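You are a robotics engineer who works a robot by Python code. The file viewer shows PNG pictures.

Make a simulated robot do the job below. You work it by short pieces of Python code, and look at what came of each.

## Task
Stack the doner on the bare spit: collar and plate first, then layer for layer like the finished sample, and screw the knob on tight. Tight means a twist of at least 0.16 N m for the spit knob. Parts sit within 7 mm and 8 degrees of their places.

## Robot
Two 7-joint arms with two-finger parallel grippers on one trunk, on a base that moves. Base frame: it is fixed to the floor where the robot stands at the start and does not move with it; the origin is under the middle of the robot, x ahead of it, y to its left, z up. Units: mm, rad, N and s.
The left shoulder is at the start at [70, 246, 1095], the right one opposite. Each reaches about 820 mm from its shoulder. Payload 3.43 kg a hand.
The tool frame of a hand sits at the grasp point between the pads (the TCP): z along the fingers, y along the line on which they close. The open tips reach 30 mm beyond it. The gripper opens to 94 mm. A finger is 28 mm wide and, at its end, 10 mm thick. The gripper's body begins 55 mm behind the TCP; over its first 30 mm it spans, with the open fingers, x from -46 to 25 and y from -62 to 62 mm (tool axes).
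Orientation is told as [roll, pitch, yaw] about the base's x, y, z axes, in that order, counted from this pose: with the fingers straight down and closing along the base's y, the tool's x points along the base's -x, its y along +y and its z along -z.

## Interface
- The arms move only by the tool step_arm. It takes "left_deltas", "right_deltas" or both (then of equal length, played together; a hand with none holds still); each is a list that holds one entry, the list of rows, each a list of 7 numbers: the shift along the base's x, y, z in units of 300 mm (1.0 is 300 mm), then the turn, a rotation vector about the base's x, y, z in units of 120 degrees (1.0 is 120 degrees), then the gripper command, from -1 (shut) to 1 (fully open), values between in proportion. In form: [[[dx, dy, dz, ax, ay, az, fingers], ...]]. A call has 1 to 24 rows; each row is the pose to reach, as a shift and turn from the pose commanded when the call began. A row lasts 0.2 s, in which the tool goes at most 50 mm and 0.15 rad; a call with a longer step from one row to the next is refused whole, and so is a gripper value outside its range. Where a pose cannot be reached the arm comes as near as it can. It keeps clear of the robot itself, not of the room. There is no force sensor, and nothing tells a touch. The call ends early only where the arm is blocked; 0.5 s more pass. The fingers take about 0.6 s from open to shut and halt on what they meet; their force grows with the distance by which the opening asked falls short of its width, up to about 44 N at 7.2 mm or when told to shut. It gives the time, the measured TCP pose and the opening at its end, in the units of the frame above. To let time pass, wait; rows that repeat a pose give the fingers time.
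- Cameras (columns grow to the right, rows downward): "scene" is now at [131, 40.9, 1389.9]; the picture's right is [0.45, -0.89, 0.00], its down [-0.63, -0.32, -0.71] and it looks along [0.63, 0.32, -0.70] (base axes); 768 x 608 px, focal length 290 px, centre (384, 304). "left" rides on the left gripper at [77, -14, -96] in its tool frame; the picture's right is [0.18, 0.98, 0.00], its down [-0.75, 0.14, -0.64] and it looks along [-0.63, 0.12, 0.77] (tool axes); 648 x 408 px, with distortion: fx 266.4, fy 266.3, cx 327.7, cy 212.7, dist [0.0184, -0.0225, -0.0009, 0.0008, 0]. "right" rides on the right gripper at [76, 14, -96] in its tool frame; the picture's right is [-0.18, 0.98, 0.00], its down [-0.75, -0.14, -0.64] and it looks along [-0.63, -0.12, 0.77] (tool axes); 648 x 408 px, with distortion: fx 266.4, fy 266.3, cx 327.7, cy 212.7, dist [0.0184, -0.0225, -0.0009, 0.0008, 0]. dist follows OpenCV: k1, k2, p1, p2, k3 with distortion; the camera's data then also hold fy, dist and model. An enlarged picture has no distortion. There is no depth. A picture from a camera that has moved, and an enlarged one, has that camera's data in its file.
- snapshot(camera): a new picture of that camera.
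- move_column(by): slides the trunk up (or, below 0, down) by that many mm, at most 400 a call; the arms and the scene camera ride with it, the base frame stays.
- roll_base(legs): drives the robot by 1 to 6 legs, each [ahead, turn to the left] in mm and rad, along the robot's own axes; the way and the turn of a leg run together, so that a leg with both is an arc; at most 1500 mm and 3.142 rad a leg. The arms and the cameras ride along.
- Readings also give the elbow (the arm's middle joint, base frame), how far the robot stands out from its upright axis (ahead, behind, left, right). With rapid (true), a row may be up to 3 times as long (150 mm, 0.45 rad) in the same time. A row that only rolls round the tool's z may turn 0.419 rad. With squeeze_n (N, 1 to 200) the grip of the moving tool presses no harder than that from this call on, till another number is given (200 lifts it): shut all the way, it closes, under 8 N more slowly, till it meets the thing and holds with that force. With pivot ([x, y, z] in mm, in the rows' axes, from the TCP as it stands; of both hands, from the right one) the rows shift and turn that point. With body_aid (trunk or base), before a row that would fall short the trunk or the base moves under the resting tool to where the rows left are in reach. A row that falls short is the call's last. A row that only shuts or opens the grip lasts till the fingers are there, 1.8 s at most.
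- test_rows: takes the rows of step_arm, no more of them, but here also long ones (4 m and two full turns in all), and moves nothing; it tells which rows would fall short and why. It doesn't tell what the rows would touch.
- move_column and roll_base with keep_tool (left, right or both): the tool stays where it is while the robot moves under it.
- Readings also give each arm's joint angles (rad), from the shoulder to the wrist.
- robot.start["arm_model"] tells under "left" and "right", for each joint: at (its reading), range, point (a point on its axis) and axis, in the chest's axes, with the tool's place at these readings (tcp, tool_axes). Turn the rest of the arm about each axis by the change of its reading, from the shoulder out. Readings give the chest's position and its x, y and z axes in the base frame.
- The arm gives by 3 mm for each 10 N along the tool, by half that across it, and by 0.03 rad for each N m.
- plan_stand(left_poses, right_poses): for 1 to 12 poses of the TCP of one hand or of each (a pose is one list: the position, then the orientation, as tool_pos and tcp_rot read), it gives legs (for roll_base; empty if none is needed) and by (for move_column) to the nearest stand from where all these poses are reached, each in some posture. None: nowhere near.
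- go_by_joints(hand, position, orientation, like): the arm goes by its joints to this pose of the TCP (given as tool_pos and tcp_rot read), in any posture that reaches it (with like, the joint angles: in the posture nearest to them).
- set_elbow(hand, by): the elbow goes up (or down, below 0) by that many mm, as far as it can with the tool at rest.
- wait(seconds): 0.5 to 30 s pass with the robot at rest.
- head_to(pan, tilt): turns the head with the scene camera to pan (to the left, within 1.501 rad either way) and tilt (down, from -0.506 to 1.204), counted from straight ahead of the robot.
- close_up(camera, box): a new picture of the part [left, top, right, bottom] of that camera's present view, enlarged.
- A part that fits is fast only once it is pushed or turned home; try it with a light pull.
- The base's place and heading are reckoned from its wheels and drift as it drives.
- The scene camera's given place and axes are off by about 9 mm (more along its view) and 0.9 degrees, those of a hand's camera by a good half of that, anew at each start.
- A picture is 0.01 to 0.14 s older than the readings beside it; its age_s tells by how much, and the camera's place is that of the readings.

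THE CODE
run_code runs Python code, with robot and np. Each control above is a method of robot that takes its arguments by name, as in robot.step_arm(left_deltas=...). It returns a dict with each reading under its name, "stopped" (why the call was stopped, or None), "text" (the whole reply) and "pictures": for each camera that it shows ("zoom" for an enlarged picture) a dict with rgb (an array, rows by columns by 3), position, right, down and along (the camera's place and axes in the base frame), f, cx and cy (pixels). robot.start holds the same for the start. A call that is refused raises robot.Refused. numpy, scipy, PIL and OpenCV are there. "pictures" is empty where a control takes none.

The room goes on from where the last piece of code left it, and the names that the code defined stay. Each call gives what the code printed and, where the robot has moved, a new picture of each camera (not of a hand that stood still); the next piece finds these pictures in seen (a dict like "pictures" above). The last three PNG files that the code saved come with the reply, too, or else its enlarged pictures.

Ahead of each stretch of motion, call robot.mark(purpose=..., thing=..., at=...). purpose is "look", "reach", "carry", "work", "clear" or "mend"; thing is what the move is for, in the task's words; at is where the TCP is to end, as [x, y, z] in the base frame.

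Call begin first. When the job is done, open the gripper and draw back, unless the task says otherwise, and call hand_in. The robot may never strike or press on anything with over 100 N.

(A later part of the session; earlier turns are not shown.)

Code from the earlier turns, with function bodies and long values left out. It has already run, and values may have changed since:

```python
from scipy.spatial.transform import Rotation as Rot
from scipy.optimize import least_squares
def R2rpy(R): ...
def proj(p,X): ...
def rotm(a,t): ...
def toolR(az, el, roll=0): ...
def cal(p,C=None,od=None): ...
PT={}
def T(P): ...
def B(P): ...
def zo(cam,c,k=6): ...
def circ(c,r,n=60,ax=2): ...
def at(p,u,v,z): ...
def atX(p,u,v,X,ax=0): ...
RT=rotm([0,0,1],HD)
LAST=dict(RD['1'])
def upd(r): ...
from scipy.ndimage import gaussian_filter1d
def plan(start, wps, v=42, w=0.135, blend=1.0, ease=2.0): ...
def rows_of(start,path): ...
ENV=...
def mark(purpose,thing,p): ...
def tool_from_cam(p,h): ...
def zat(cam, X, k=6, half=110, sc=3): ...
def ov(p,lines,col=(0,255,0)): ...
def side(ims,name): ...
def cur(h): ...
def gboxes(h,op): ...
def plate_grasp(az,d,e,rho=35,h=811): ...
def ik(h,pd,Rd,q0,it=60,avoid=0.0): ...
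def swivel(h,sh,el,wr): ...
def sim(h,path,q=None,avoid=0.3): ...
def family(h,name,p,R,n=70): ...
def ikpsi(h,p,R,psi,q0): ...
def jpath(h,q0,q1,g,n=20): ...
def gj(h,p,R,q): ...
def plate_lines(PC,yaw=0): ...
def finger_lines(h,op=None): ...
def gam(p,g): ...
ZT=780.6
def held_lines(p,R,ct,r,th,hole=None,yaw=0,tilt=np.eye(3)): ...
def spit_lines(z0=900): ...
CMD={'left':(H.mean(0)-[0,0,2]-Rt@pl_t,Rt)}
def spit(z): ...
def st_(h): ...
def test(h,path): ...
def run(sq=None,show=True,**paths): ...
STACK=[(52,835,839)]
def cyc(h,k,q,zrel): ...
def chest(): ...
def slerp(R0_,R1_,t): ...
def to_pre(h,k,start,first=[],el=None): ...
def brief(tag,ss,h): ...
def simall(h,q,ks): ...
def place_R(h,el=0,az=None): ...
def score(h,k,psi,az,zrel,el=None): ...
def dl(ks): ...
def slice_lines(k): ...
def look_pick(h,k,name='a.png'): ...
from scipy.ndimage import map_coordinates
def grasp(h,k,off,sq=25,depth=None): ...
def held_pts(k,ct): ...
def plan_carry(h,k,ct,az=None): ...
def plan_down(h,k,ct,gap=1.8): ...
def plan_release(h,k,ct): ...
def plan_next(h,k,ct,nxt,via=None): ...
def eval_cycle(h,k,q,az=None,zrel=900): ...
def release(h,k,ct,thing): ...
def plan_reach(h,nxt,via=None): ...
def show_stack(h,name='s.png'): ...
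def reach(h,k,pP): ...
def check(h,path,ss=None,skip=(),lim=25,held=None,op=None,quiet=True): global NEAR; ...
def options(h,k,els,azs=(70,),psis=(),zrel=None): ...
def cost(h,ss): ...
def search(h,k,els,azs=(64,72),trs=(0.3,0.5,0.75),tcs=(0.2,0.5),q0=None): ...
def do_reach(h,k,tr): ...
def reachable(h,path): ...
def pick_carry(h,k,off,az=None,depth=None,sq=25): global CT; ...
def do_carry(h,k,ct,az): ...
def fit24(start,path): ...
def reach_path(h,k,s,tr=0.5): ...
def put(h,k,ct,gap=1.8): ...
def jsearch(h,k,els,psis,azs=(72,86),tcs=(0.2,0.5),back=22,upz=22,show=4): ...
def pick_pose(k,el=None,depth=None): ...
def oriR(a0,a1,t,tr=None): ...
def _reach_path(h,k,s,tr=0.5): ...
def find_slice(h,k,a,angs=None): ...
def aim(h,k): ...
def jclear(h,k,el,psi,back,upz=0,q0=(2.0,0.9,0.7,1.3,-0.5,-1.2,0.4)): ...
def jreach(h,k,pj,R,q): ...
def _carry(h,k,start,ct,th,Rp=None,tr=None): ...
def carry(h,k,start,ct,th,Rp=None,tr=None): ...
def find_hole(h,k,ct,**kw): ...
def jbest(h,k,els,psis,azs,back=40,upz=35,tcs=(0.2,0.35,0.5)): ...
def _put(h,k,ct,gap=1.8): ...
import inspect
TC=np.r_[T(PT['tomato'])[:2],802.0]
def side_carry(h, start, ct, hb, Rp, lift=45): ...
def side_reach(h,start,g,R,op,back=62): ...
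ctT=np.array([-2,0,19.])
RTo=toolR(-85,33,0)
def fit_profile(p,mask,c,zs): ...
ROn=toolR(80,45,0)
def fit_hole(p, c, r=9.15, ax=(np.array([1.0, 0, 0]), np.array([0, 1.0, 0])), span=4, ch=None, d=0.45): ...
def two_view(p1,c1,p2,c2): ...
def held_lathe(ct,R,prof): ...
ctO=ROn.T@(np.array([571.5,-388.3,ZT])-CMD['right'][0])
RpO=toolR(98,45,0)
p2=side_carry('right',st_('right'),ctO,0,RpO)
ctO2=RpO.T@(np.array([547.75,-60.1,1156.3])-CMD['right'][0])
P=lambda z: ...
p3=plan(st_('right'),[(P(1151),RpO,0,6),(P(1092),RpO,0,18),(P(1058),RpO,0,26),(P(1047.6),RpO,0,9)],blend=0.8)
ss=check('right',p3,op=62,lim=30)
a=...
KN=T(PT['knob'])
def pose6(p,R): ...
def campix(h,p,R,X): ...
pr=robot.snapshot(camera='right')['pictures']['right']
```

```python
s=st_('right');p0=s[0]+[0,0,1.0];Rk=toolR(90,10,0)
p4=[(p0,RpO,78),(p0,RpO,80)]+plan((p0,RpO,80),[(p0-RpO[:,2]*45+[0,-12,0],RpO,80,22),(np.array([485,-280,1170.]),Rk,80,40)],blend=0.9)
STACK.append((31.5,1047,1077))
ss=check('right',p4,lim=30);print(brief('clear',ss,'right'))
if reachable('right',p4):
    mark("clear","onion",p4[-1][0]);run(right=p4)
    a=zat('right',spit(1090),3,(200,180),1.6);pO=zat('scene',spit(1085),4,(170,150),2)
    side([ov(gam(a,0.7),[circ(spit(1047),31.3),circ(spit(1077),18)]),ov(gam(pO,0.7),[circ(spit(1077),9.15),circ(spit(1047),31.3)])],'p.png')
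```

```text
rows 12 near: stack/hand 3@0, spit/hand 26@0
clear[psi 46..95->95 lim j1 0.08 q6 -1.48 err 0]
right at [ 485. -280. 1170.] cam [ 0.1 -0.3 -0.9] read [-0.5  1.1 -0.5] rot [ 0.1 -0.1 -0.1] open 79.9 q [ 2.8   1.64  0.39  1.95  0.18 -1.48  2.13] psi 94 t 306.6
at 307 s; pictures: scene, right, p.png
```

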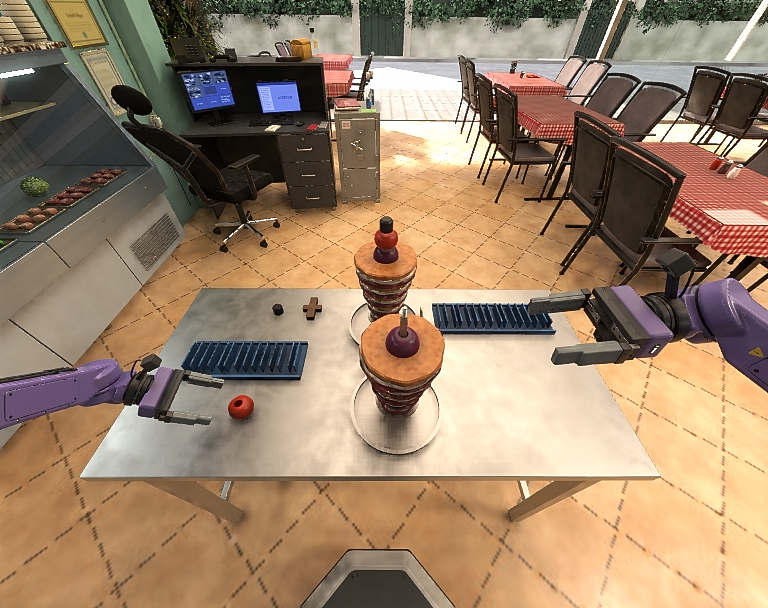

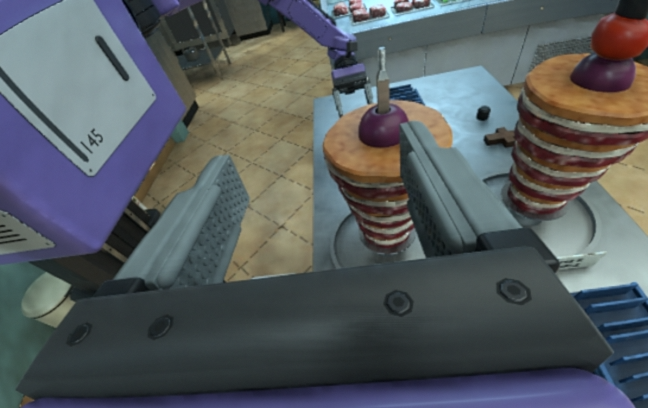

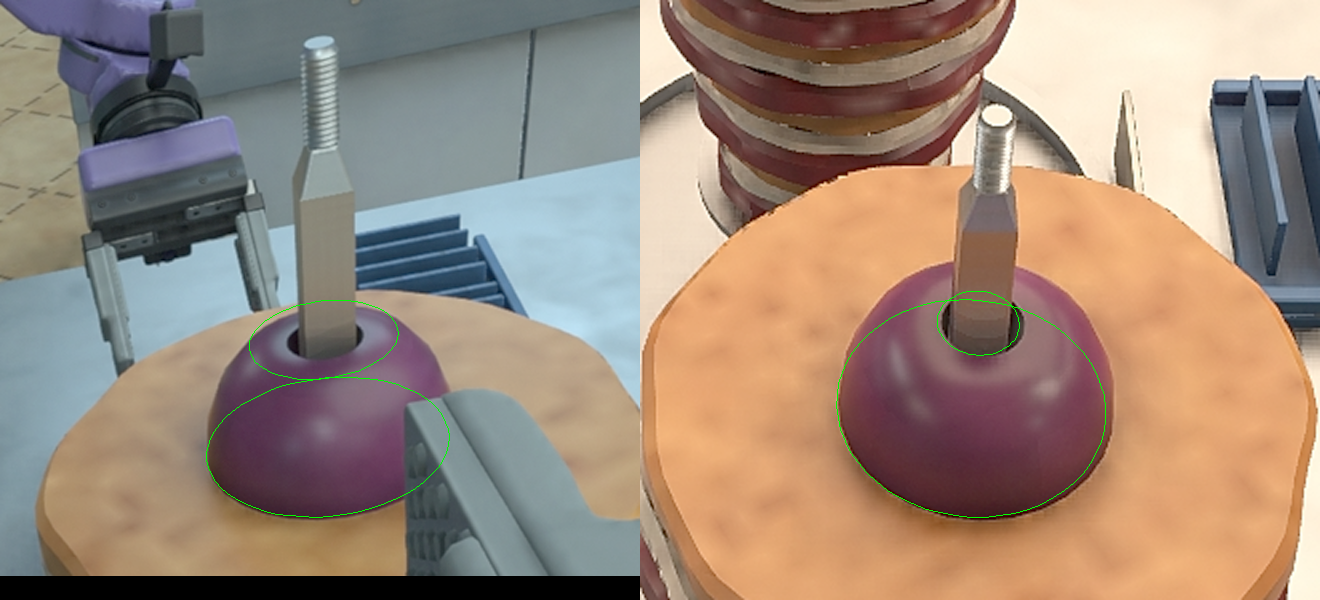

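```python
a=zat('right',spit(1132),6,(70,110),4);pO=zat('scene',spit(1132),6,(70,110),4)
side([ov(a,[]),ov(pO,[])],'c.png')
for p in(a,pO):
    zs=np.arange(1123,1142,0.05);o=T(cal(p)['position']);d=(o-spit(1132))*[1,1,0];d/=np.linalg.norm(d)
    g=p['rgb'].astype(float).mean(2);v=0
    for w in(-1,0,1):
        uv=proj(cal(p),B(np.array([spit(z)+d*3.8+np.cross([0,0,1],d)*w for z in zs])));v=v+map_coordinates(g,[uv[:,1],uv[:,0]],order=1)
    v=v-gaussian_filter1d(v,30);ps=np.arange(0.7,3.5,0.01);A=[abs((v*np.exp(2j*np.pi*zs/x)).sum()) for x in ps];print('pitch',ps[np.argmax(A)])
aL=zat('left',TC,2,(220,200),1.5);pT=zat('scene',TC,6,(110,110),3)
c1,s1=fit_hole(aL,TC+[0,0,21.6],ch=0);c2,s2=fit_hole(pT,TC+[0,0,21.6],ch=0);print(c1,s1,c2,s2,two_view(aL,c1,pT,c2))
```

```text
pitch 1.2500000000000004
pitch 2.700000000000002
[539.19 315.88 823.6 ] 0.9301115122863121 [538.18 315.43 823.6 ] 0.9052642407210237 (array([538.85, 315.64, 823.04]), np.float64(0.5379356699118186))
at 307 s; pictures: c.png
```

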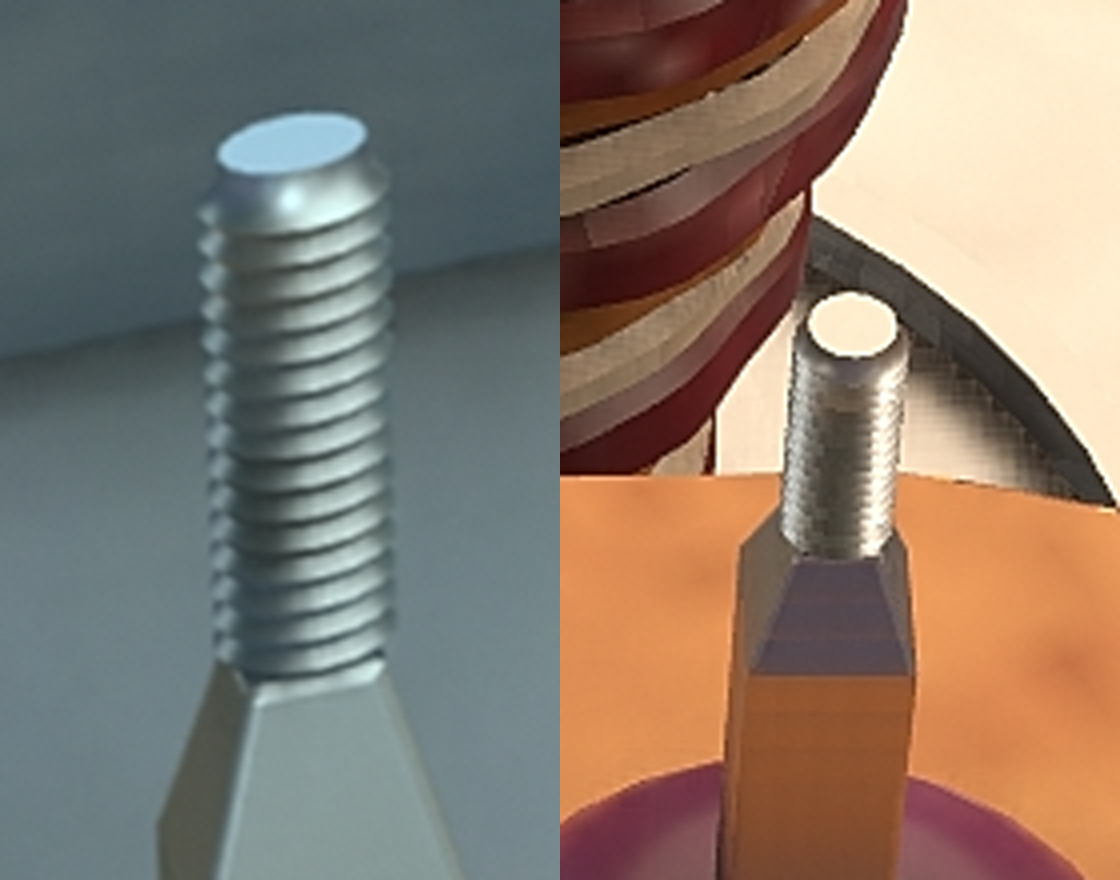

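```python
TC=np.array([538.7,315.7,801.9]);gT=TC-RTo@ctT
p1=plan(st_('left'),[(gT+[0,0,3]-RTo[:,2]*14,RTo,76,24),(gT,RTo,72,12)],blend=0.7);check('left',p1,lim=12)
run(sq=25,left=p1+[(gT,RTo,0)])
if 52<LAST['left_opening']<60:
    RpT=toolR(-96,33,0);p2=side_carry('left',st_('left'),ctT,21.3,RpT)
    ss=check('left',p2,skip=('tomato','table'),held=held_lathe(ctT,RTo,[(28,0),(17,-21.3),(5,-21.3),(17,21.3)]),op=56,lim=40);print(brief('carry',ss,'left'))
    if min([v[0] for v in NEAR.values()]+[99])>7 and reachable('left',p2):
        mark("carry","tomato",spit(1098)-RpT@ctT);run(left=p2);ENV.pop('tomato')
        cb=CMD['left'][0]+RpT@ctT
        a=zat('left',cb,2,(230,230),1.2);pO=zat('scene',cb,4,(140,150),1.8);aR=zat('right',cb-[0,0,25],3,(100,150),1.8)
        c1,s1=fit_hole(a,cb+[0,0,21.2],ch=0);c2,s2=fit_hole(pO,cb+[0,0,21.2],ch=0);X,e=two_view(a,c1,pO,c2);print(cb,c1,s1,c2,s2,X,e)
        side([ov(gam(a,0.7),[circ(c1,9.15),circ(c1-[0,0,42.4],9.15),circ(c1-[0,0,21.2],28)]),ov(gam(pO,0.7),[circ(c2,9.15),circ(c2-[0,0,21.2],28)]+spit_lines(1077)),ov(aR,[circ(X-[0,0,21.2],28),circ(X-[0,0,42.4],16)]+spit_lines(1077))],'p.png')
```

```text
rows 6 near: table/hand 6@5, tomato/hand 8@5
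left at [537.4 330.5 813.9] cam [ 1.5 -0.4  1.2] read [ 0.8  0.1 -0.9] rot [0.2 0.2 0. ] open 56.5 q [ 1.62  0.99  0.5   1.26  0.54 -1.25  1.09] psi 37 t 309.6
 rows 18 near: spit/held 12@17, spit/hand 26@16
carry[psi 38..56->44 lim j1 0.34 q6 -1.25 err 0]
left at [ 549.   -47.1 1189.3] cam [-1.   0.5  0.5] read [ 0.2  0.2 -0. ] rot [-0.1  0.   0.1] open 56.5 q [ 2.45  0.44  0.75  1.75  0.55 -0.91  1.86] psi 43 t 313.7
[ 547.4   -61.85 1177.3 ] [ 546.25  -61.08 1198.5 ] 1.0248611687561224 [ 547.7   -61.44 1198.5 ] 1.183179716289667 [ 546.46  -61.   1199.34] 0.5094491911998802
at 314 s; pictures: scene, left, p.png
```

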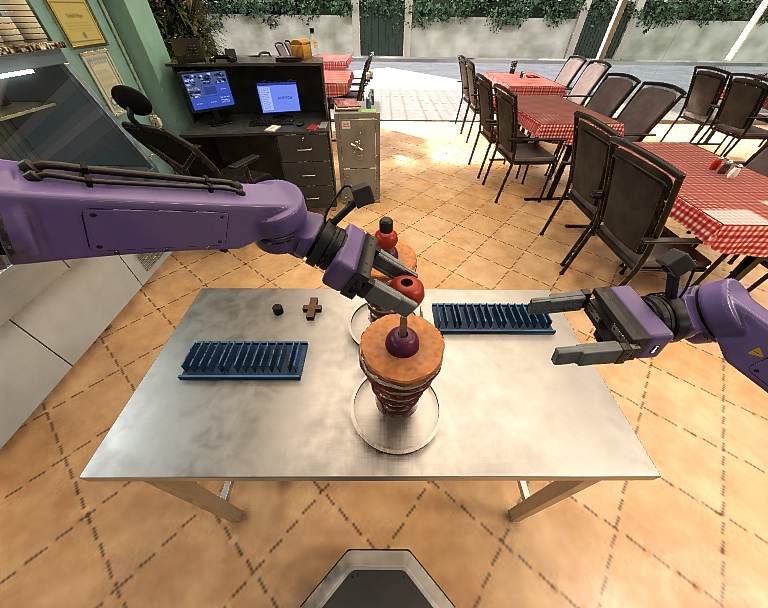

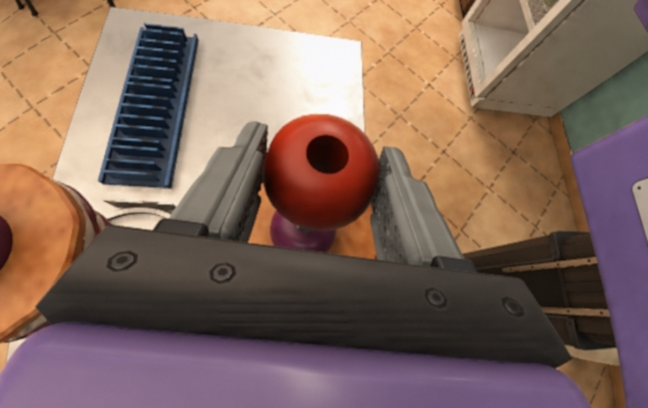

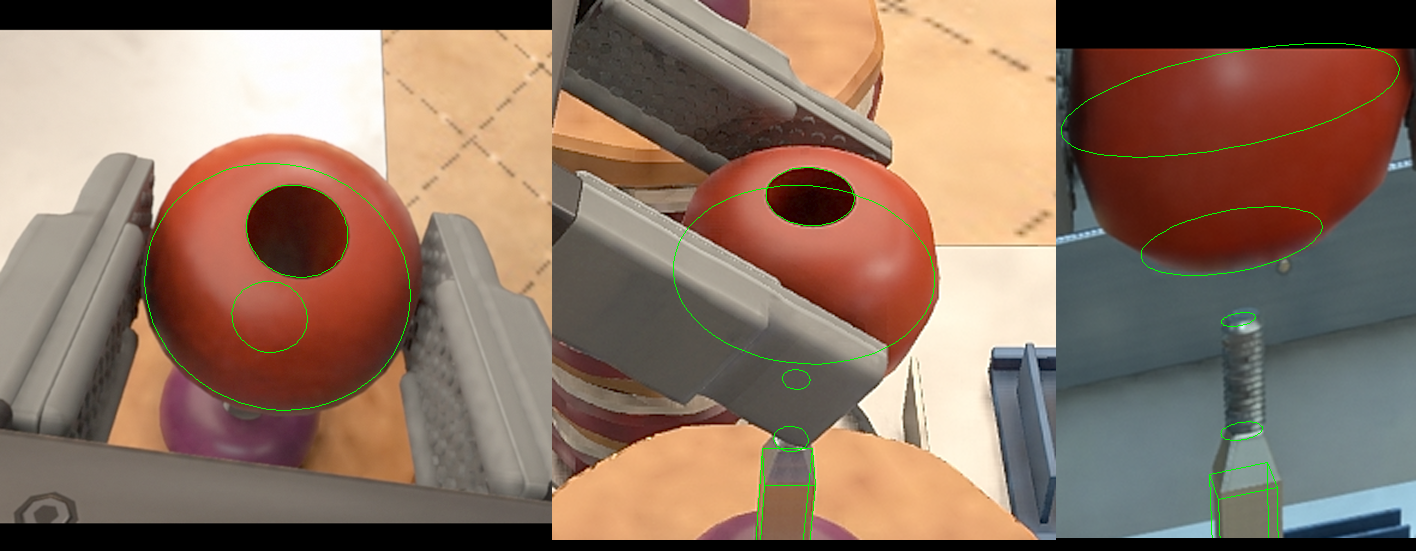

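```python
ctT2=RpT.T@(np.array([547.0,-61.3,1177.7])-CMD['left'][0]);P=lambda z:spit(z+21.3)-RpT@ctT2
p3=plan(st_('left'),[(P(1151),RpT,0,8),(P(1088),RpT,0,18),(P(1077.5),RpT,0,9)],blend=0.8)
ss=check('left',p3,op=57,lim=30)
if reachable('left',p3):
    run(left=p3)
    cb=CMD['left'][0]+RpT@ctT2
    a=zat('left',cb,2,(230,230),1.2);pO=zat('scene',cb,4,(140,150),1.8);aR=zat('right',cb,3,(100,150),1.8)
    side([ov(gam(a,0.7),[circ(cb+[0,0,21.2],9.15),circ(cb,28)]),ov(gam(pO,0.7),[circ(cb+[0,0,21.2],9.15),circ(cb,28)]),ov(aR,[circ(cb,28),circ(cb-[0,0,21.2],16)])],'p.png')
```

```text
rows 8 near: stack/hand 6@7, spit/hand 20@4
left at [ 549.4  -47.6 1110.4] cam [-0.9 -1.   0.3] read [-0.  -0.4  0.7] rot [-0.1  0.   0.1] open 56.5 q [ 2.3   0.44  0.73  1.78  0.52 -0.76  1.66] psi 45 t 315.5
at 316 s; pictures: scene, left, p.png
```

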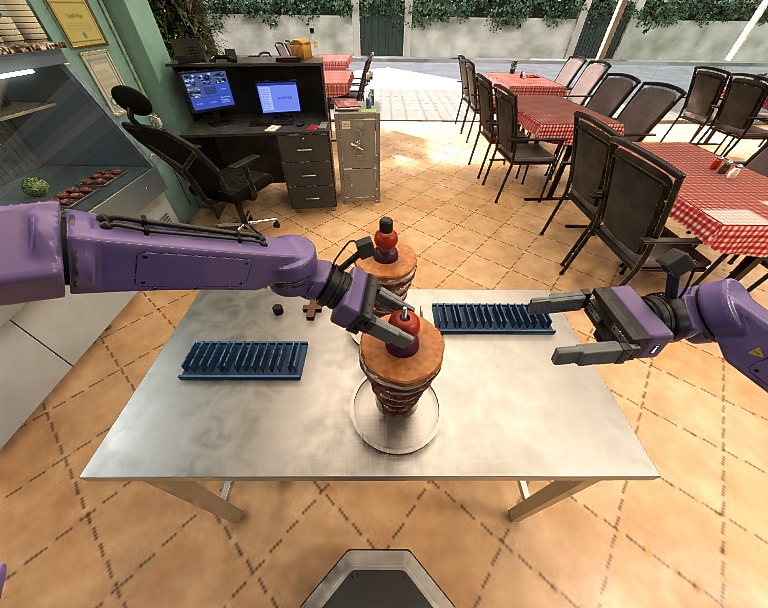

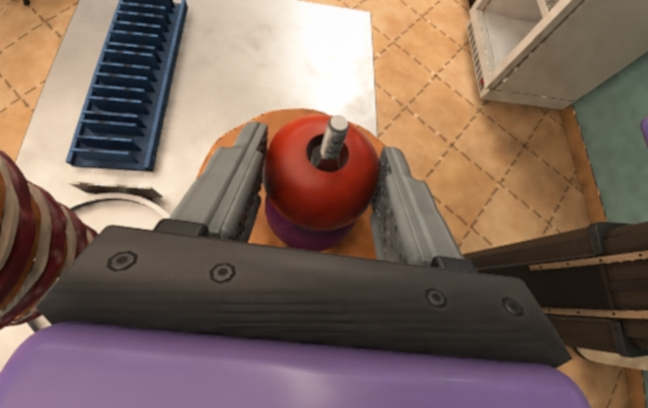

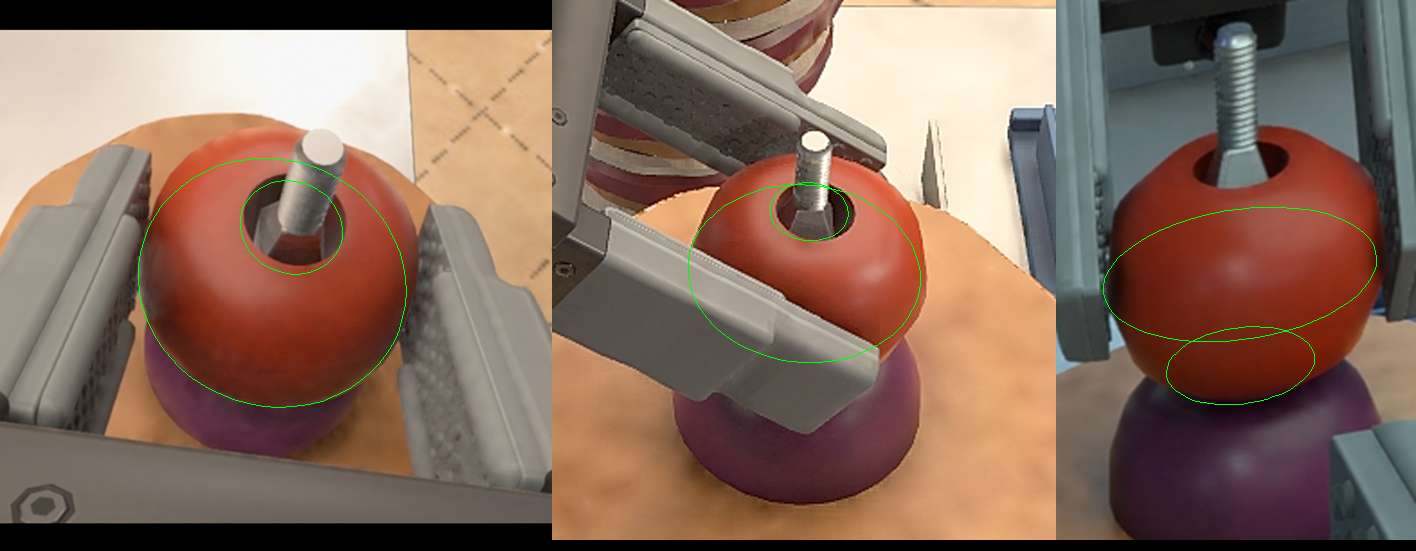

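```python
import contextlib
@contextlib.contextmanager
def shifted(d,dz=0):
    c=list(LAST['chest position']);LAST['chest position']=list(np.array(c)+np.array(LAST['chest axes'][0])*d+[0,0,dz])
    try: yield
    finally: LAST['chest position']=c
def vR(az): return toolR(az,90,0)
def knob_carry(start,az2,zh=1189):
    p0,R0,_=start;Rp=vR(az2);ph=spit(zh)
    return plan(start,[(p0+[0,0,50],R0,0,26),(np.array([640,130,zh-25.]),slerp(R0,Rp,.75),0,44),(ph+[20,45,8],Rp,0,42),(ph,Rp,0,26)],blend=1.0)
def rollpath(p,az0,ang,g,dz=0,step=0.38):
    n=int(np.ceil(abs(np.radians(ang))/step));return [(p+[0,0,dz*i/n],vR(az0-ang*i/n),g) for i in range(1,n+1)]
s=st_('left')
for D in(175,200):
  for azk in(-70,-90,-110):
    Rv=vR(azk);pre=KN+[-D,1.5,95]
    p4=[(s[0],RpT,72),(s[0],RpT,74)]+plan((s[0],RpT,74),[(s[0]-RpT[:,2]*60+[0,12,0],RpT,74,24),(pre+[-25,-50,70],slerp(RpT,Rv,.9),52,44),(pre,Rv,52,36)],blend=0.9)
    s4=sim('left',p4)
    with shifted(D):
        g=KN+[0,0,6];s5=sim('left',plan((pre+[D,-1.5,0],Rv,50),[(g,Rv,50,25)]),s4[-1]['q'])
        for az2 in(azk,):
            p6=knob_carry((g,Rv,0),az2);s6=sim('left',p6,s5[-1]['q']);s7=sim('left',plan(p6[-1],[(spit(1160),p6[-1][1],0,10)]),s6[-1]['q'])
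            s8=sim('left',rollpath(spit(1160),az2,324,0),s7[-1]['q'])
            print(D,azk,len(p4),len(p6),brief('out',s4,'left'),brief('pick',s5,'left'),brief('carry',s6+s7,'left'),brief('roll',s8,'left'));print('   ',s5[-1]['q'],s7[-1]['q'],s8[-1]['q'],s7[-1]['el'].round(),s8[-1]['el'].round())
```

```text
175 -70 17 20 out[psi 5..46->5 lim j1 0.50 q6 -1.07 err 0] pick[psi 4..5->4 lim j2 0.59 q6 -1.06 err 0] carry[psi 0..25->5 lim j1 0.02 q6 -1.35 err 91] roll[psi 11..101->101 lim j1 0.03 q6 -2.55 err 0]
    [ 1.69  0.19  0.04  0.83  0.18 -1.    2.07] [ 2.95 -0.1   0.81  1.91  0.36 -1.21  2.98] [ 1.6   0.14  2.    1.95 -0.34 -2.55 -0.84] [ 393.  179. 1475.] [ 608.  241. 1219.]
175 -90 17 20 out[psi 11..46->11 lim j1 0.53 q6 -1.10 err 0] pick[psi 9..10->9 lim j2 0.63 q6 -1.07 err 0] carry[psi 6..31->10 lim j1 0.02 q6 -1.42 err 14] roll[psi 17..104->104 lim j1 0.10 q6 -2.68 err 0]
    [ 1.68  0.23  0.13  0.83  0.06 -1.01  1.77] [ 2.95  0.    0.97  1.95  0.18 -1.28  2.98] [ 1.55  0.12  2.03  1.95 -0.28 -2.68 -1.08] [ 390.  205. 1479.] [ 609.  235. 1205.]
175 -110 17 20 out[psi 16..46->16 lim j1 0.54 q6 -1.18 err 0] pick[psi 15..16->15 lim j2 0.67 q6 -1.09 err 0] carry[psi 11..31->20 lim j1 0.03 q6 -1.44 err 0] roll[psi 27..108->108 lim j6 0.04 q6 -2.82 err 0]
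    [ 1.67  0.27  0.22  0.83 -0.05 -1.02  1.47] [ 2.82  0.09  1.06  1.95  0.01 -1.33  2.8 ] [ 1.5   0.09  2.07  1.95 -0.19 -2.82 -1.29] [ 425.  227. 1469.] [ 609.  228. 1192.]
200 -70 17 20 out[psi 5..46->5 lim j1 0.48 q6 -0.99 err 0] pick[psi 4..5->4 lim j2 0.60 q6 -0.96 err 0] carry[psi 1..29->6 lim j1 0.02 q6 -1.35 err 110] roll[psi 11..101->101 lim j1 0.02 q6 -2.56 err 14]
    [ 1.79  0.2   0.02  1.04  0.14 -0.87  2.04] [ 2.95 -0.06  0.85  1.97  0.34 -1.17  2.98] [ 1.6   0.12  2.01  2.01 -0.32 -2.56 -0.76] [ 418.  189. 1477.] [ 634.  235. 1218.]
200 -90 17 20 out[psi 10..46->10 lim j1 0.51 q6 -1.06 err 0] pick[psi 9..10->9 lim j2 0.65 q6 -0.97 err 0] carry[psi 6..36->11 lim j1 0.02 q6 -1.44 err 34] roll[psi 16..104->104 lim j1 0.07 q6 -2.68 err 0]
    [ 1.78  0.25  0.1   1.04  0.01 -0.88  1.75] [ 2.95  0.03  1.    2.    0.18 -1.26  2.98] [ 1.55  0.1   2.04  2.01 -0.25 -2.68 -1.  ] [ 415.  212. 1480.] [ 634.  228. 1204.]
200 -110 17 20 out[psi 16..46->16 lim j1 0.53 q6 -1.13 err 0] pick[psi 15..16->15 lim j2 0.70 q6 -0.99 err 0] carry[psi 12..35->20 lim j1 0.03 q6 -1.45 err 0] roll[psi 27..108->108 lim j6 0.04 q6 -2.82 err 0]
    [ 1.77  0.3   0.19  1.04 -0.12 -0.89  1.47] [ 2.84  0.11  1.11  2.01  0.02 -1.32  2.85] [ 1.5   0.07  2.07  2.01 -0.16 -2.82 -1.21] [ 442.  233. 1472.] [ 634.  221. 1191.]
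at 316 s; pictures: none, as the robot has not moved
```

```python
def trows(h,path):
    t=robot.test_rows(**{h+'_deltas':[rows_of(CMD[h],path)]})['text'];print(t[:900]);return t
for az2 in(-60,-90):
    path=[(spit(1200)+[0,60,0],toolR(-90,60,0),50),(spit(1165),vR(az2),50)]+[(spit(1165),vR(az2-20*i),50) for i in range(1,21)]
    trows('left',path)
for D,dz in((0,0),(0,65),(190,65),(175,0)):
  with shifted(D,dz):
    for psi in(-20,0,20):
      for az2 in(-70,-90,-110):
        q,e=ikpsi('left',spit(1160),vR(az2),psi,np.array([2.7,0.1,0.6,1.8,0.2,-1.3,2.6]))
        if e<1e-3 and q[6]>2.3:
            s8=sim('left',rollpath(spit(1160),az2,324,0),q)
            print(D,dz,psi,az2,q,'psi',[round(x['psi']) for x in s8[2::3]],'q6',np.array([x['q'][5] for x in s8[2::3]]),'q7',np.array([x['q'][6] for x in s8[2::3]]))
```

```text
left hand would fall short: row 2, 3 (row 2: the arm would meet the robot's body; short by 8.0 mm and 0.087 rad; another posture of the arm reaches the last pose; with body_aid the robot looks for a place from which the rows are in reach)
every row is in reach
0 0 0 -70 [ 2.69 -0.3   0.55  1.37  0.42 -1.47  2.97] psi [19, 39, 58, 77, 95] q6 [-1.51 -1.63 -1.83 -2.07 -2.35] q7 [ 2.06  1.16  0.26 -0.66 -1.57]
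0 0 0 -90 [ 2.69 -0.3   0.55  1.37  0.42 -1.47  2.62] psi [20, 40, 60, 78, 96] q6 [-1.51 -1.64 -1.84 -2.08 -2.37] q7 [ 1.72  0.83 -0.08 -1.   -1.91]
0 0 20 -90 [ 2.54 -0.12  0.78  1.37  0.09 -1.51  2.85] psi [39, 59, 77, 95, 111] q6 [-1.63 -1.83 -2.07 -2.36 -2.72] q7 [ 1.95  1.04  0.12 -0.79 -1.63]
0 0 20 -110 [ 2.54 -0.12  0.78  1.37  0.09 -1.51  2.5 ] psi [40, 59, 78, 95, 111] q6 [-1.64 -1.84 -2.08 -2.37 -2.74] q7 [ 1.61  0.7  -0.22 -1.13 -1.97]
0 65 0 -70 [ 2.62 -0.34  0.53  1.45  0.35 -1.26  2.9 ] psi [19, 39, 58, 75, 90] q6 [-1.31 -1.45 -1.65 -1.87 -2.12] q7 [ 2.02  1.13  0.21 -0.74 -1.71]
0 65 0 -90 [ 2.62 -0.34  0.53  1.45  0.35 -1.26  2.55] psi [20, 40, 58, 75, 91] q6 [-1.32 -1.46 -1.66 -1.88 -2.13] q7 [ 1.68  0.79 -0.13 -1.08 -2.05]
0 65 20 -90 [ 2.47 -0.14  0.74  1.45 -0.02 -1.32  2.8 ] psi [39, 58, 75, 90, 106] q6 [-1.45 -1.65 -1.87 -2.12 -2.4 ] q7 [ 1.91  0.99  0.04 -0.92 -1.87]
0 65 20 -110 [ 2.47 -0.14  0.74  1.45 -0.02 -1.32  2.46] psi [40, 58, 75, 91, 106] q6 [-1.46 -1.65 -1.88 -2.12 -2.41] q7 [ 1.57  0.65 -0.3  -1.27 -2.21]
190 65 20 -110 [ 2.76  0.02  1.05  2.07 -0.13 -1.1   2.8 ] psi [41, 60, 77, 93, 108] q6 [-1.3  -1.57 -1.86 -2.19 -2.56] q7 [ 2.02  1.16  0.26 -0.65 -1.5 ]
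175 0 20 -110 [ 2.82  0.08  1.06  1.95  0.01 -1.33  2.8 ] psi [42, 62, 80, 97, 108] q6 [-1.51 -1.77 -2.08 -2.45 -2.82] q7 [ 2.    1.17  0.31 -0.5  -1.29]
at 316 s; pictures: scene
```

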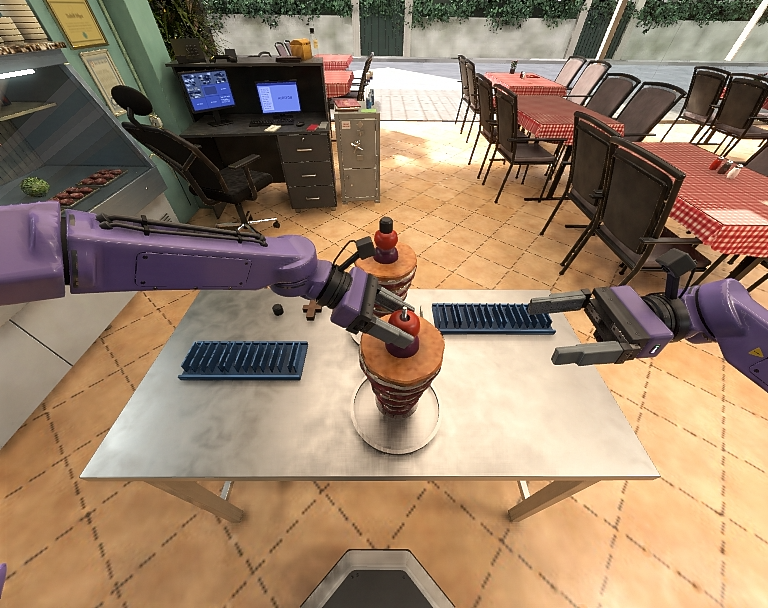

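```python
pK=zat('scene',KN-[0,0,12],6,(60,60),6);ov(gam(pK,0.5),[circ(KN,12),circ(KN-[0,0,4],16),circ([*KN[:2],ZT],16)]).save('c.png')
```

```text
at 316 s; pictures: c.png
```

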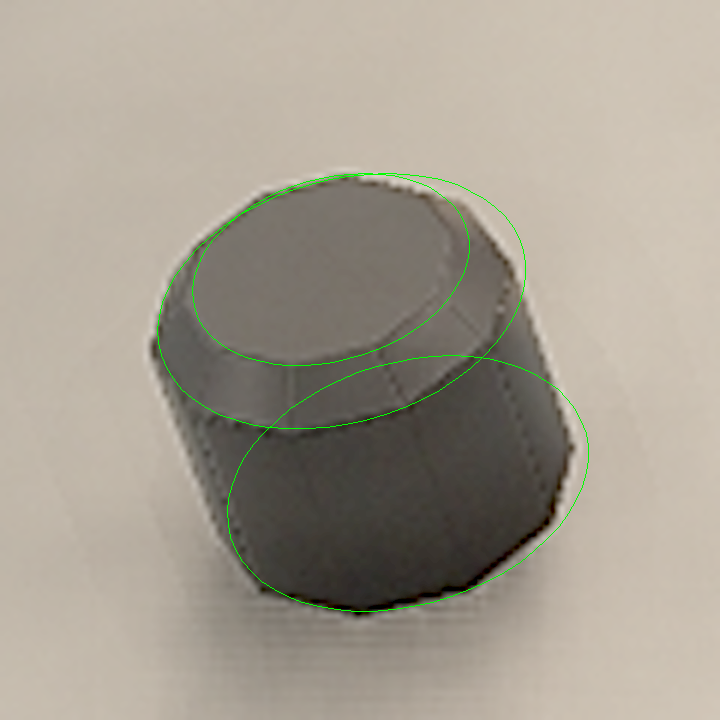

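```python
pts=np.array([at(pK,u,v,ZT) for u,v in[(263,592),(361,613),(471,589),(551,521),(572,447)]])[:,:2]
def f10(x): 
    t=x[3]+np.radians(36)*np.arange(5);return (np.c_[x[0]+x[2]*np.cos(t),x[1]+x[2]*np.sin(t)]-pts).ravel()
o=least_squares(f10,[KN[0],KN[1],16,np.arctan2(*(pts[0]-KN[:2])[::-1])]);print(o.x,np.degrees(o.x[3])%36,np.abs(o.fun).max())
KA=np.degrees(o.x[3])%36
# tool y points to az-90 or az+90; flats' normals are at KA+18+36k  -> az = KA+18+90 mod 36
print([round((KA+108)%36-36*k,1) for k in range(2,6)])
```

```text
[874.39 313.67  15.66   2.55] 1.9557293574262644 0.22962175658028627
[np.float64(-70.0), np.float64(-106.0), np.float64(-142.0), np.float64(-178.0)]
at 316 s; pictures: none, as the robot has not moved
```

```python
KN=np.array([874.6,313.4,808.6]);D=185
s=st_('left');Rv=vR(-106);pre=KN+[-D,1.6,100]
STACK.append((28,1077,1119.5))
p4=[(s[0],RpT,72),(s[0],RpT,74)]+plan((s[0],RpT,74),[(s[0]-RpT[:,2]*60+[0,12,0],RpT,74,24),(pre+[-25,-50,70],slerp(RpT,Rv,.9),52,44),(pre,Rv,52,36)],blend=0.9)
ss=check('left',p4,lim=60);print(brief('out',ss,'left'))
if min([v[0] for k,v in NEAR.items() if v[1]>2]+[99])>8 and reachable('left',p4):
    mark("clear","tomato",p4[-1][0]);run(left=p4)
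    pO=zat('scene',spit(1100),4,(140,150),2);aR=zat('right',spit(1100),3,(130,150),2)
    side([ov(gam(pO,0.7),[circ(spit(1119.5),9.15)]+spit_lines(1110)[:2]),ov(aR,[circ(spit(1119.5),9.15)]+spit_lines(1110)[:2])],'p.png')
```

```text
rows 17 near: stack/hand 7@0, spit/hand 27@0, divL6/hand 57@16
out[psi 15..46->15 lim j1 0.54 q6 -1.15 err 0]
left at [689.6 315.  908.6] cam [ 2.3 -2.1  1. ] read [ 2.3 -2.6 -0.5] rot [ 0.2 -0.2  0.3] open 52.3 q [ 1.98  0.3   0.16  1.1  -0.06 -1.06  1.59] psi 15 t 320.1
at 320 s; pictures: scene, left, p.png
```

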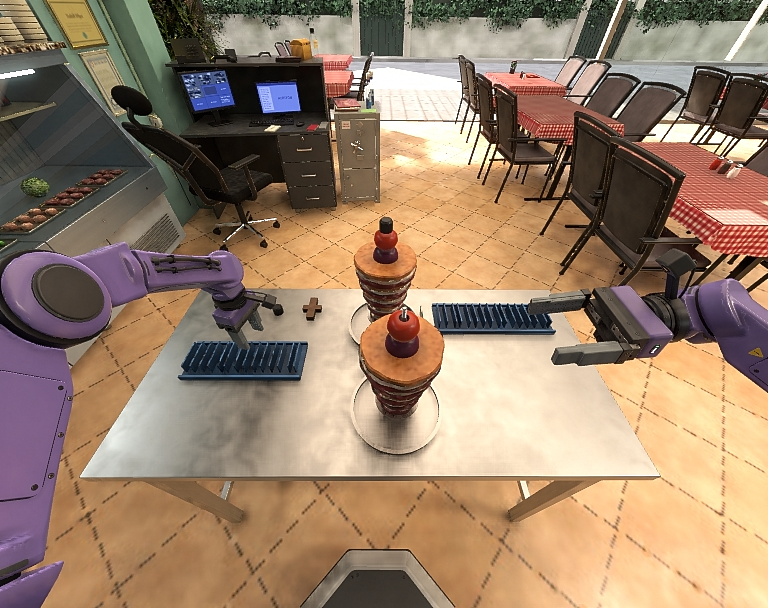

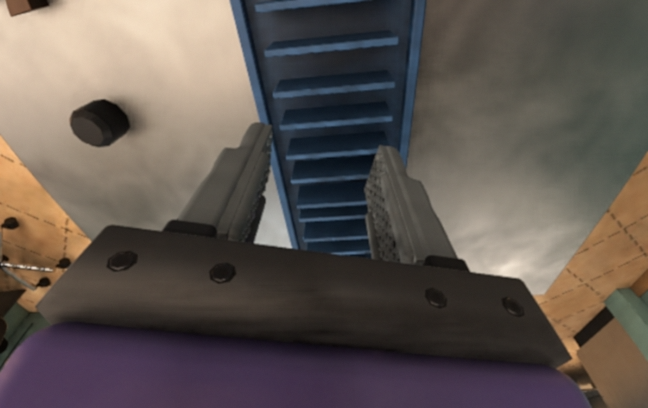

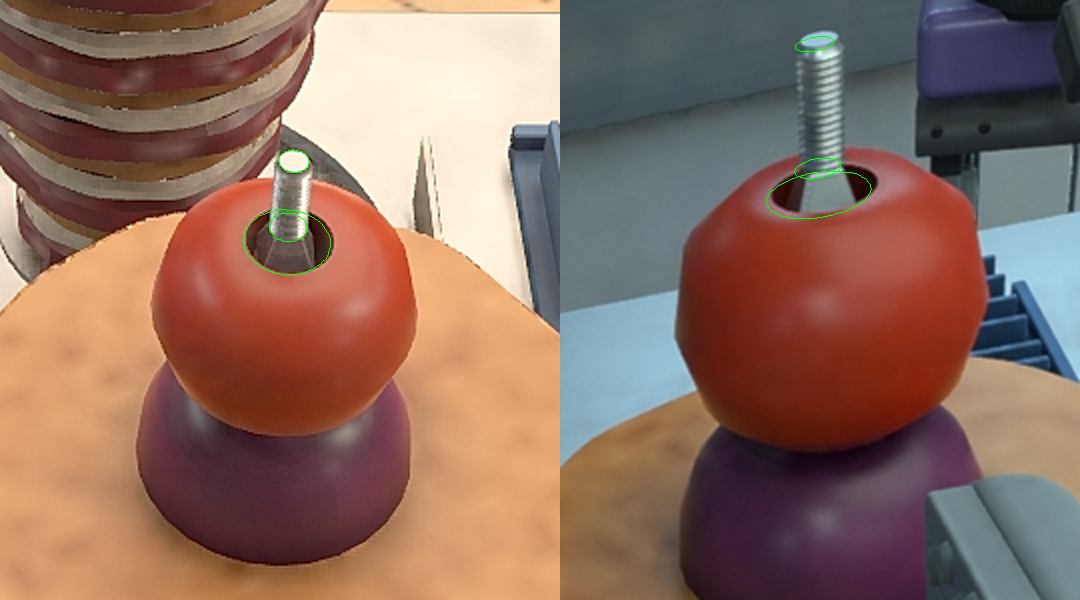

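```python
pr=robot.snapshot(camera='right')['pictures']['right'];pr['cam']='right'
for uv in[(65,85),(90,176),(155,97),(113,55),(45,125)]: print(uv,atX(pr,*uv,-15.5,ax=1).round())
ps=robot.snapshot(camera='scene')['pictures']['scene'];ps['cam']='scene'
print('base front',at(ps,380,550,250).round(),at(ps,380,550,150).round(),'chest',T(LAST['chest position']))
aK=zat('left',KN-[0,0,14],5,(130,130),2.5)
def deca(c,r,z,a0): return np.array([[c[0]+r*np.cos(t),c[1]+r*np.sin(t),z] for t in np.radians(a0+36*np.arange(11))])
def knob_lines(c,a0,H=28): return [deca(c,11.7,c[2],a0),deca(c,15.8,c[2]-4,a0),deca(c,15.8,c[2]-H,a0)]
ov(gam(aK,0.5),knob_lines(KN,KA)).save('c.png')
# reference pictures for finding the place again after the drive
REF={'scene':zat('scene',spit(1135),6,(120,120),2),'right':zat('right',spit(1135),6,(120,120),2)}
ov(gam(pr,0.8),[]).resize((1296,816)).save('t.png')
```

```text
(65, 85) [ 168.  -16. 1165.]
(90, 176) [  79.  -16. 1032.]
(155, 97) [ 267.  -16. 1128.]
(113, 55) [ 251.  -16. 1182.]
(45, 125) [  93.  -16. 1125.]
base front [315. -22. 250.] [323. -22. 150.] chest [  71.32  -15.05 1198.1 ]
at 320 s; pictures: c.png, t.png
```

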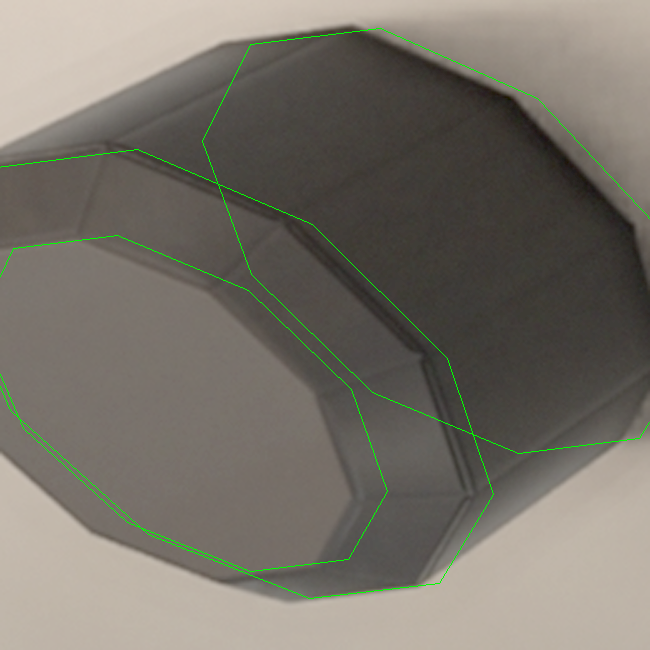

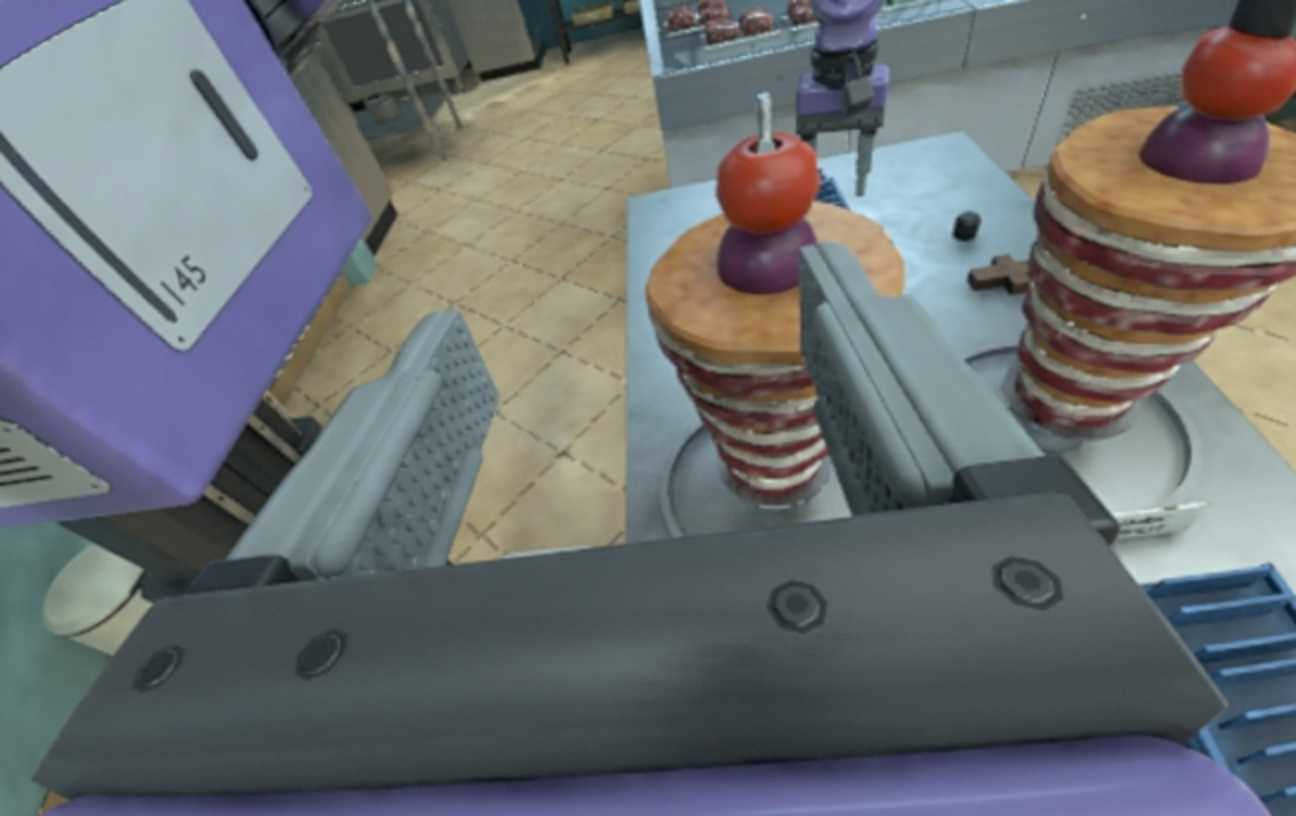

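```python
xy0=np.array(LAST['robot x, y, heading']);C0={h:CMD[h] for h in CMD}
mark("reach","spit knob",KN+[0,0,6])
r=upd(robot.roll_base(legs=[[185.0,0.0]]));print(r['text'])
xy1=np.array(LAST['robot x, y, heading'])
def ride(xy0,xy1,C0):
    Rz=rotm([0,0,1],xy1[2]-xy0[2])
    for h in C0: CMD[h]=(T(Rz@(B(C0[h][0])-np.r_[xy0[:2],0])+np.r_[xy1[:2],0]),Rz@C0[h][1])
ride(xy0,xy1,C0)
for h in CMD:
    c=cur(h);print(h,CMD[h][0],c[0]-CMD[h][0],T(LAST[h+'_tool_pos'])-CMD[h][0],np.degrees(Rot.from_matrix(c[1]@CMD[h][1].T).as_rotvec()))
aK=zat('left',KN-[0,0,14],4,(130,130),2);pO=zat('scene',spit(1135),6,(120,130),2);aR=zat('right',spit(1135),6,(100,130),2)
side([ov(gam(aK,0.5),knob_lines(KN,KA)),ov(gam(pO,0.9),[circ(spit(1119.8),9.15)]+spit_lines(1110)[:2]),ov(aR,[circ(spit(1119.8),9.15)]+spit_lines(1110)[:2])],'p.png')
```

```text
time_s: 322.4
left_tool_pos: [669.6, 643.8, 907.6]
left_tcp_rot: [-0.001, -0.003, 1.717]
left_opening: 52.3
left_joint angles: [1.984, 0.297, 0.161, 1.107, -0.058, -1.054, 1.593]
left_elbow: [418.7, 524.2, 1283.8]
right_tool_pos: [725.3, 16.9, 1170.8]
right_tcp_rot: [0.008, 1.398, -1.14]
right_opening: 79.9
right_joint angles: [2.794, 1.639, 0.394, 1.948, 0.182, -1.478, 2.128]
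right_elbow: [542.0, -364.3, 1179.9]
trunk travel left (down, up): [-778.0, 62.0]
robot x, y, heading: [241.1, 88.9, 0.414]
stands out: [670.0, 272.0, 389.0, 600.0]
chest position: [240.3, 88.1, 1197.8]
chest axes: [[0.9154, 0.4026, 0.0004], [-0.4026, 0.9154, 0.0], [-0.0003, -0.0002, 1.0]]
head pan, tilt: [0.002, 0.782]
left [874.66 310.86 908.61] [ 0.88 -1.05 -0.18] [ 0.39  0.8  -1.01] [ 0.   -0.19  0.26]
right [ 670.06 -284.12 1170.  ] [-1.72  0.32 -0.67] [-1.92  1.4   0.8 ] [ 0.11 -0.15 -0.2 ]
at 322 s; pictures: scene, right, left, p.png
```

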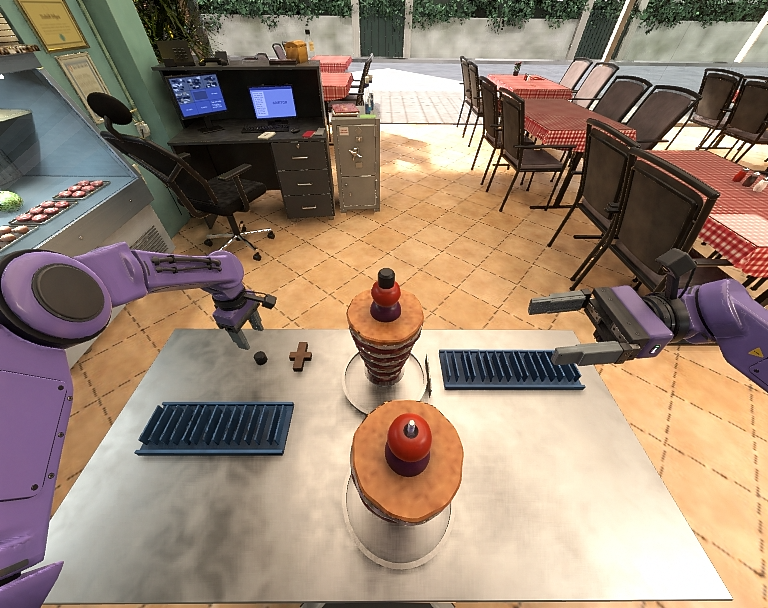

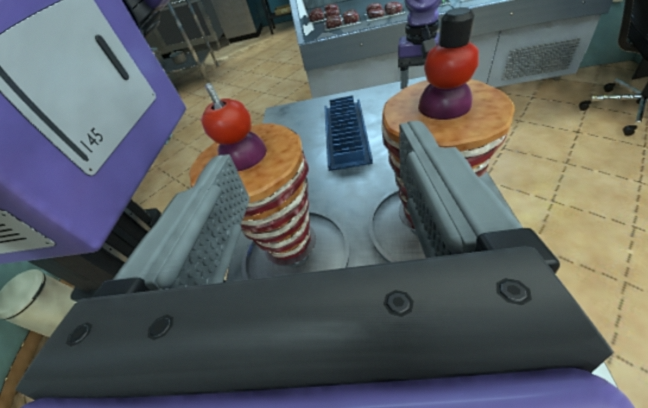

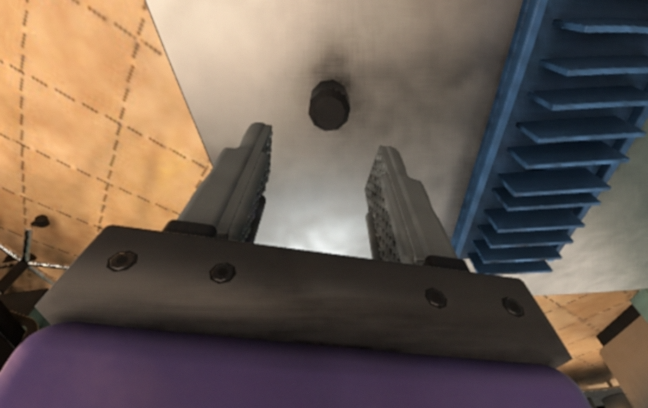

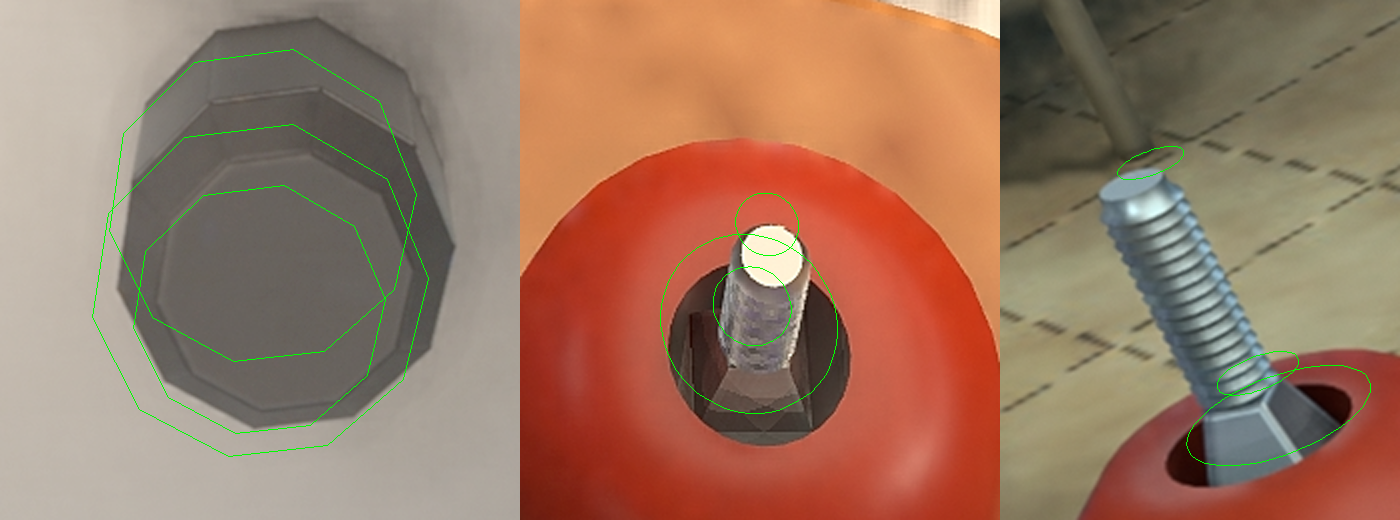

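```python
top=np.array([(212,102),(321,88),(414,146),(454,245),(430,349),(354,417),(255,429),(166,381),(118,289)],float)
bot=np.array([(146,103),(217,31),(319,18),(405,70)],float)
def fK(x):
    a=proj(cal(aK),B(deca(x,x[2],x[3],x[4])));b_=proj(cal(aK),B(deca(x,x[2],ZT,x[4])))
    return np.concatenate([P[np.argmin(np.linalg.norm(P-u,axis=1))]-u for P,U in((a,top),(b_,bot)) for u in U])
o=least_squares(fK,[872,310.5,15.8,804.6,KA]);print(o.x,np.abs(o.fun).max())
tp,Rm=tool_from_cam(robot.snapshot(camera='left')['pictures']['left'],'left');tp=T(tp);Rm=RT.T@Rm
kt=Rm.T@(np.r_[o.x[:2],808.6]-tp);Kc=CMD['left'][0]+CMD['left'][1]@kt;print('knob in tool',kt,'for CMD',Kc)
X1=at(pO,772-520,256,1144);X2=at(aR,1133-1000,185,1144);print(X1,X2,two_view(pO,X1,aR,X2))
print(at(pO,759-520,353,1119.8))
```

```text
[871.92 310.74  15.81 804.5    2.3 ] 2.1244603335634906
knob in tool [ 0.19  4.05 99.82] for CMD [870.71 311.8  808.79]
[ 544.27  -62.1  1144.  ] [ 546.82  -66.07 1144.  ] (array([ 544.93,  -62.21, 1142.59]), np.float64(0.11563988941629584))
[ 544.27  -62.65 1119.8 ]
at 322 s; pictures: none, as the robot has not moved
```

```python
SP=np.array([544.5,-62.2])
def spit(z): return np.array([SP[0],SP[1],z],float)
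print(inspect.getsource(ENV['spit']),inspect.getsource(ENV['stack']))
Rv=vR(-105.8);gK=np.r_[Kc[:2],ZT+5+29.5]
p1=plan(st_('left'),[(gK+[0,0,32],Rv,48,28),(gK,Rv,44,14)],blend=0.8);ss=check('left',p1,lim=30);print(brief('pick',ss,'left'))
if reachable('left',p1):
    run(sq=25,left=p1+[(gK,Rv,0)])
    kc=np.r_[gK[:2],808.6]
    aK=zat('left',kc-[0,0,10],3,(180,180),1.6);pO=zat('scene',kc-[0,0,5],6,(100,100),2.9)
    side([ov(gam(aK,0.5),knob_lines(kc,KA)),ov(gam(pO,0.6),knob_lines(kc,KA)[2:])],'p.png')
```

```text
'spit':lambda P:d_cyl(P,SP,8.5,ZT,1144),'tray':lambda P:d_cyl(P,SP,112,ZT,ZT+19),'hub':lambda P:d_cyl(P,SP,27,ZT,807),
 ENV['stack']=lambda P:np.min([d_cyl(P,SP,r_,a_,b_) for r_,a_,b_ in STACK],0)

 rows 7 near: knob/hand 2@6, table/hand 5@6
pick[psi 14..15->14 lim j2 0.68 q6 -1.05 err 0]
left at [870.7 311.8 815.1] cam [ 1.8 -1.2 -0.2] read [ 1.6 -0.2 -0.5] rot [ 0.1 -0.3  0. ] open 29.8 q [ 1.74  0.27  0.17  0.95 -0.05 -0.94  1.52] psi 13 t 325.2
at 325 s; pictures: scene, left, p.png
```

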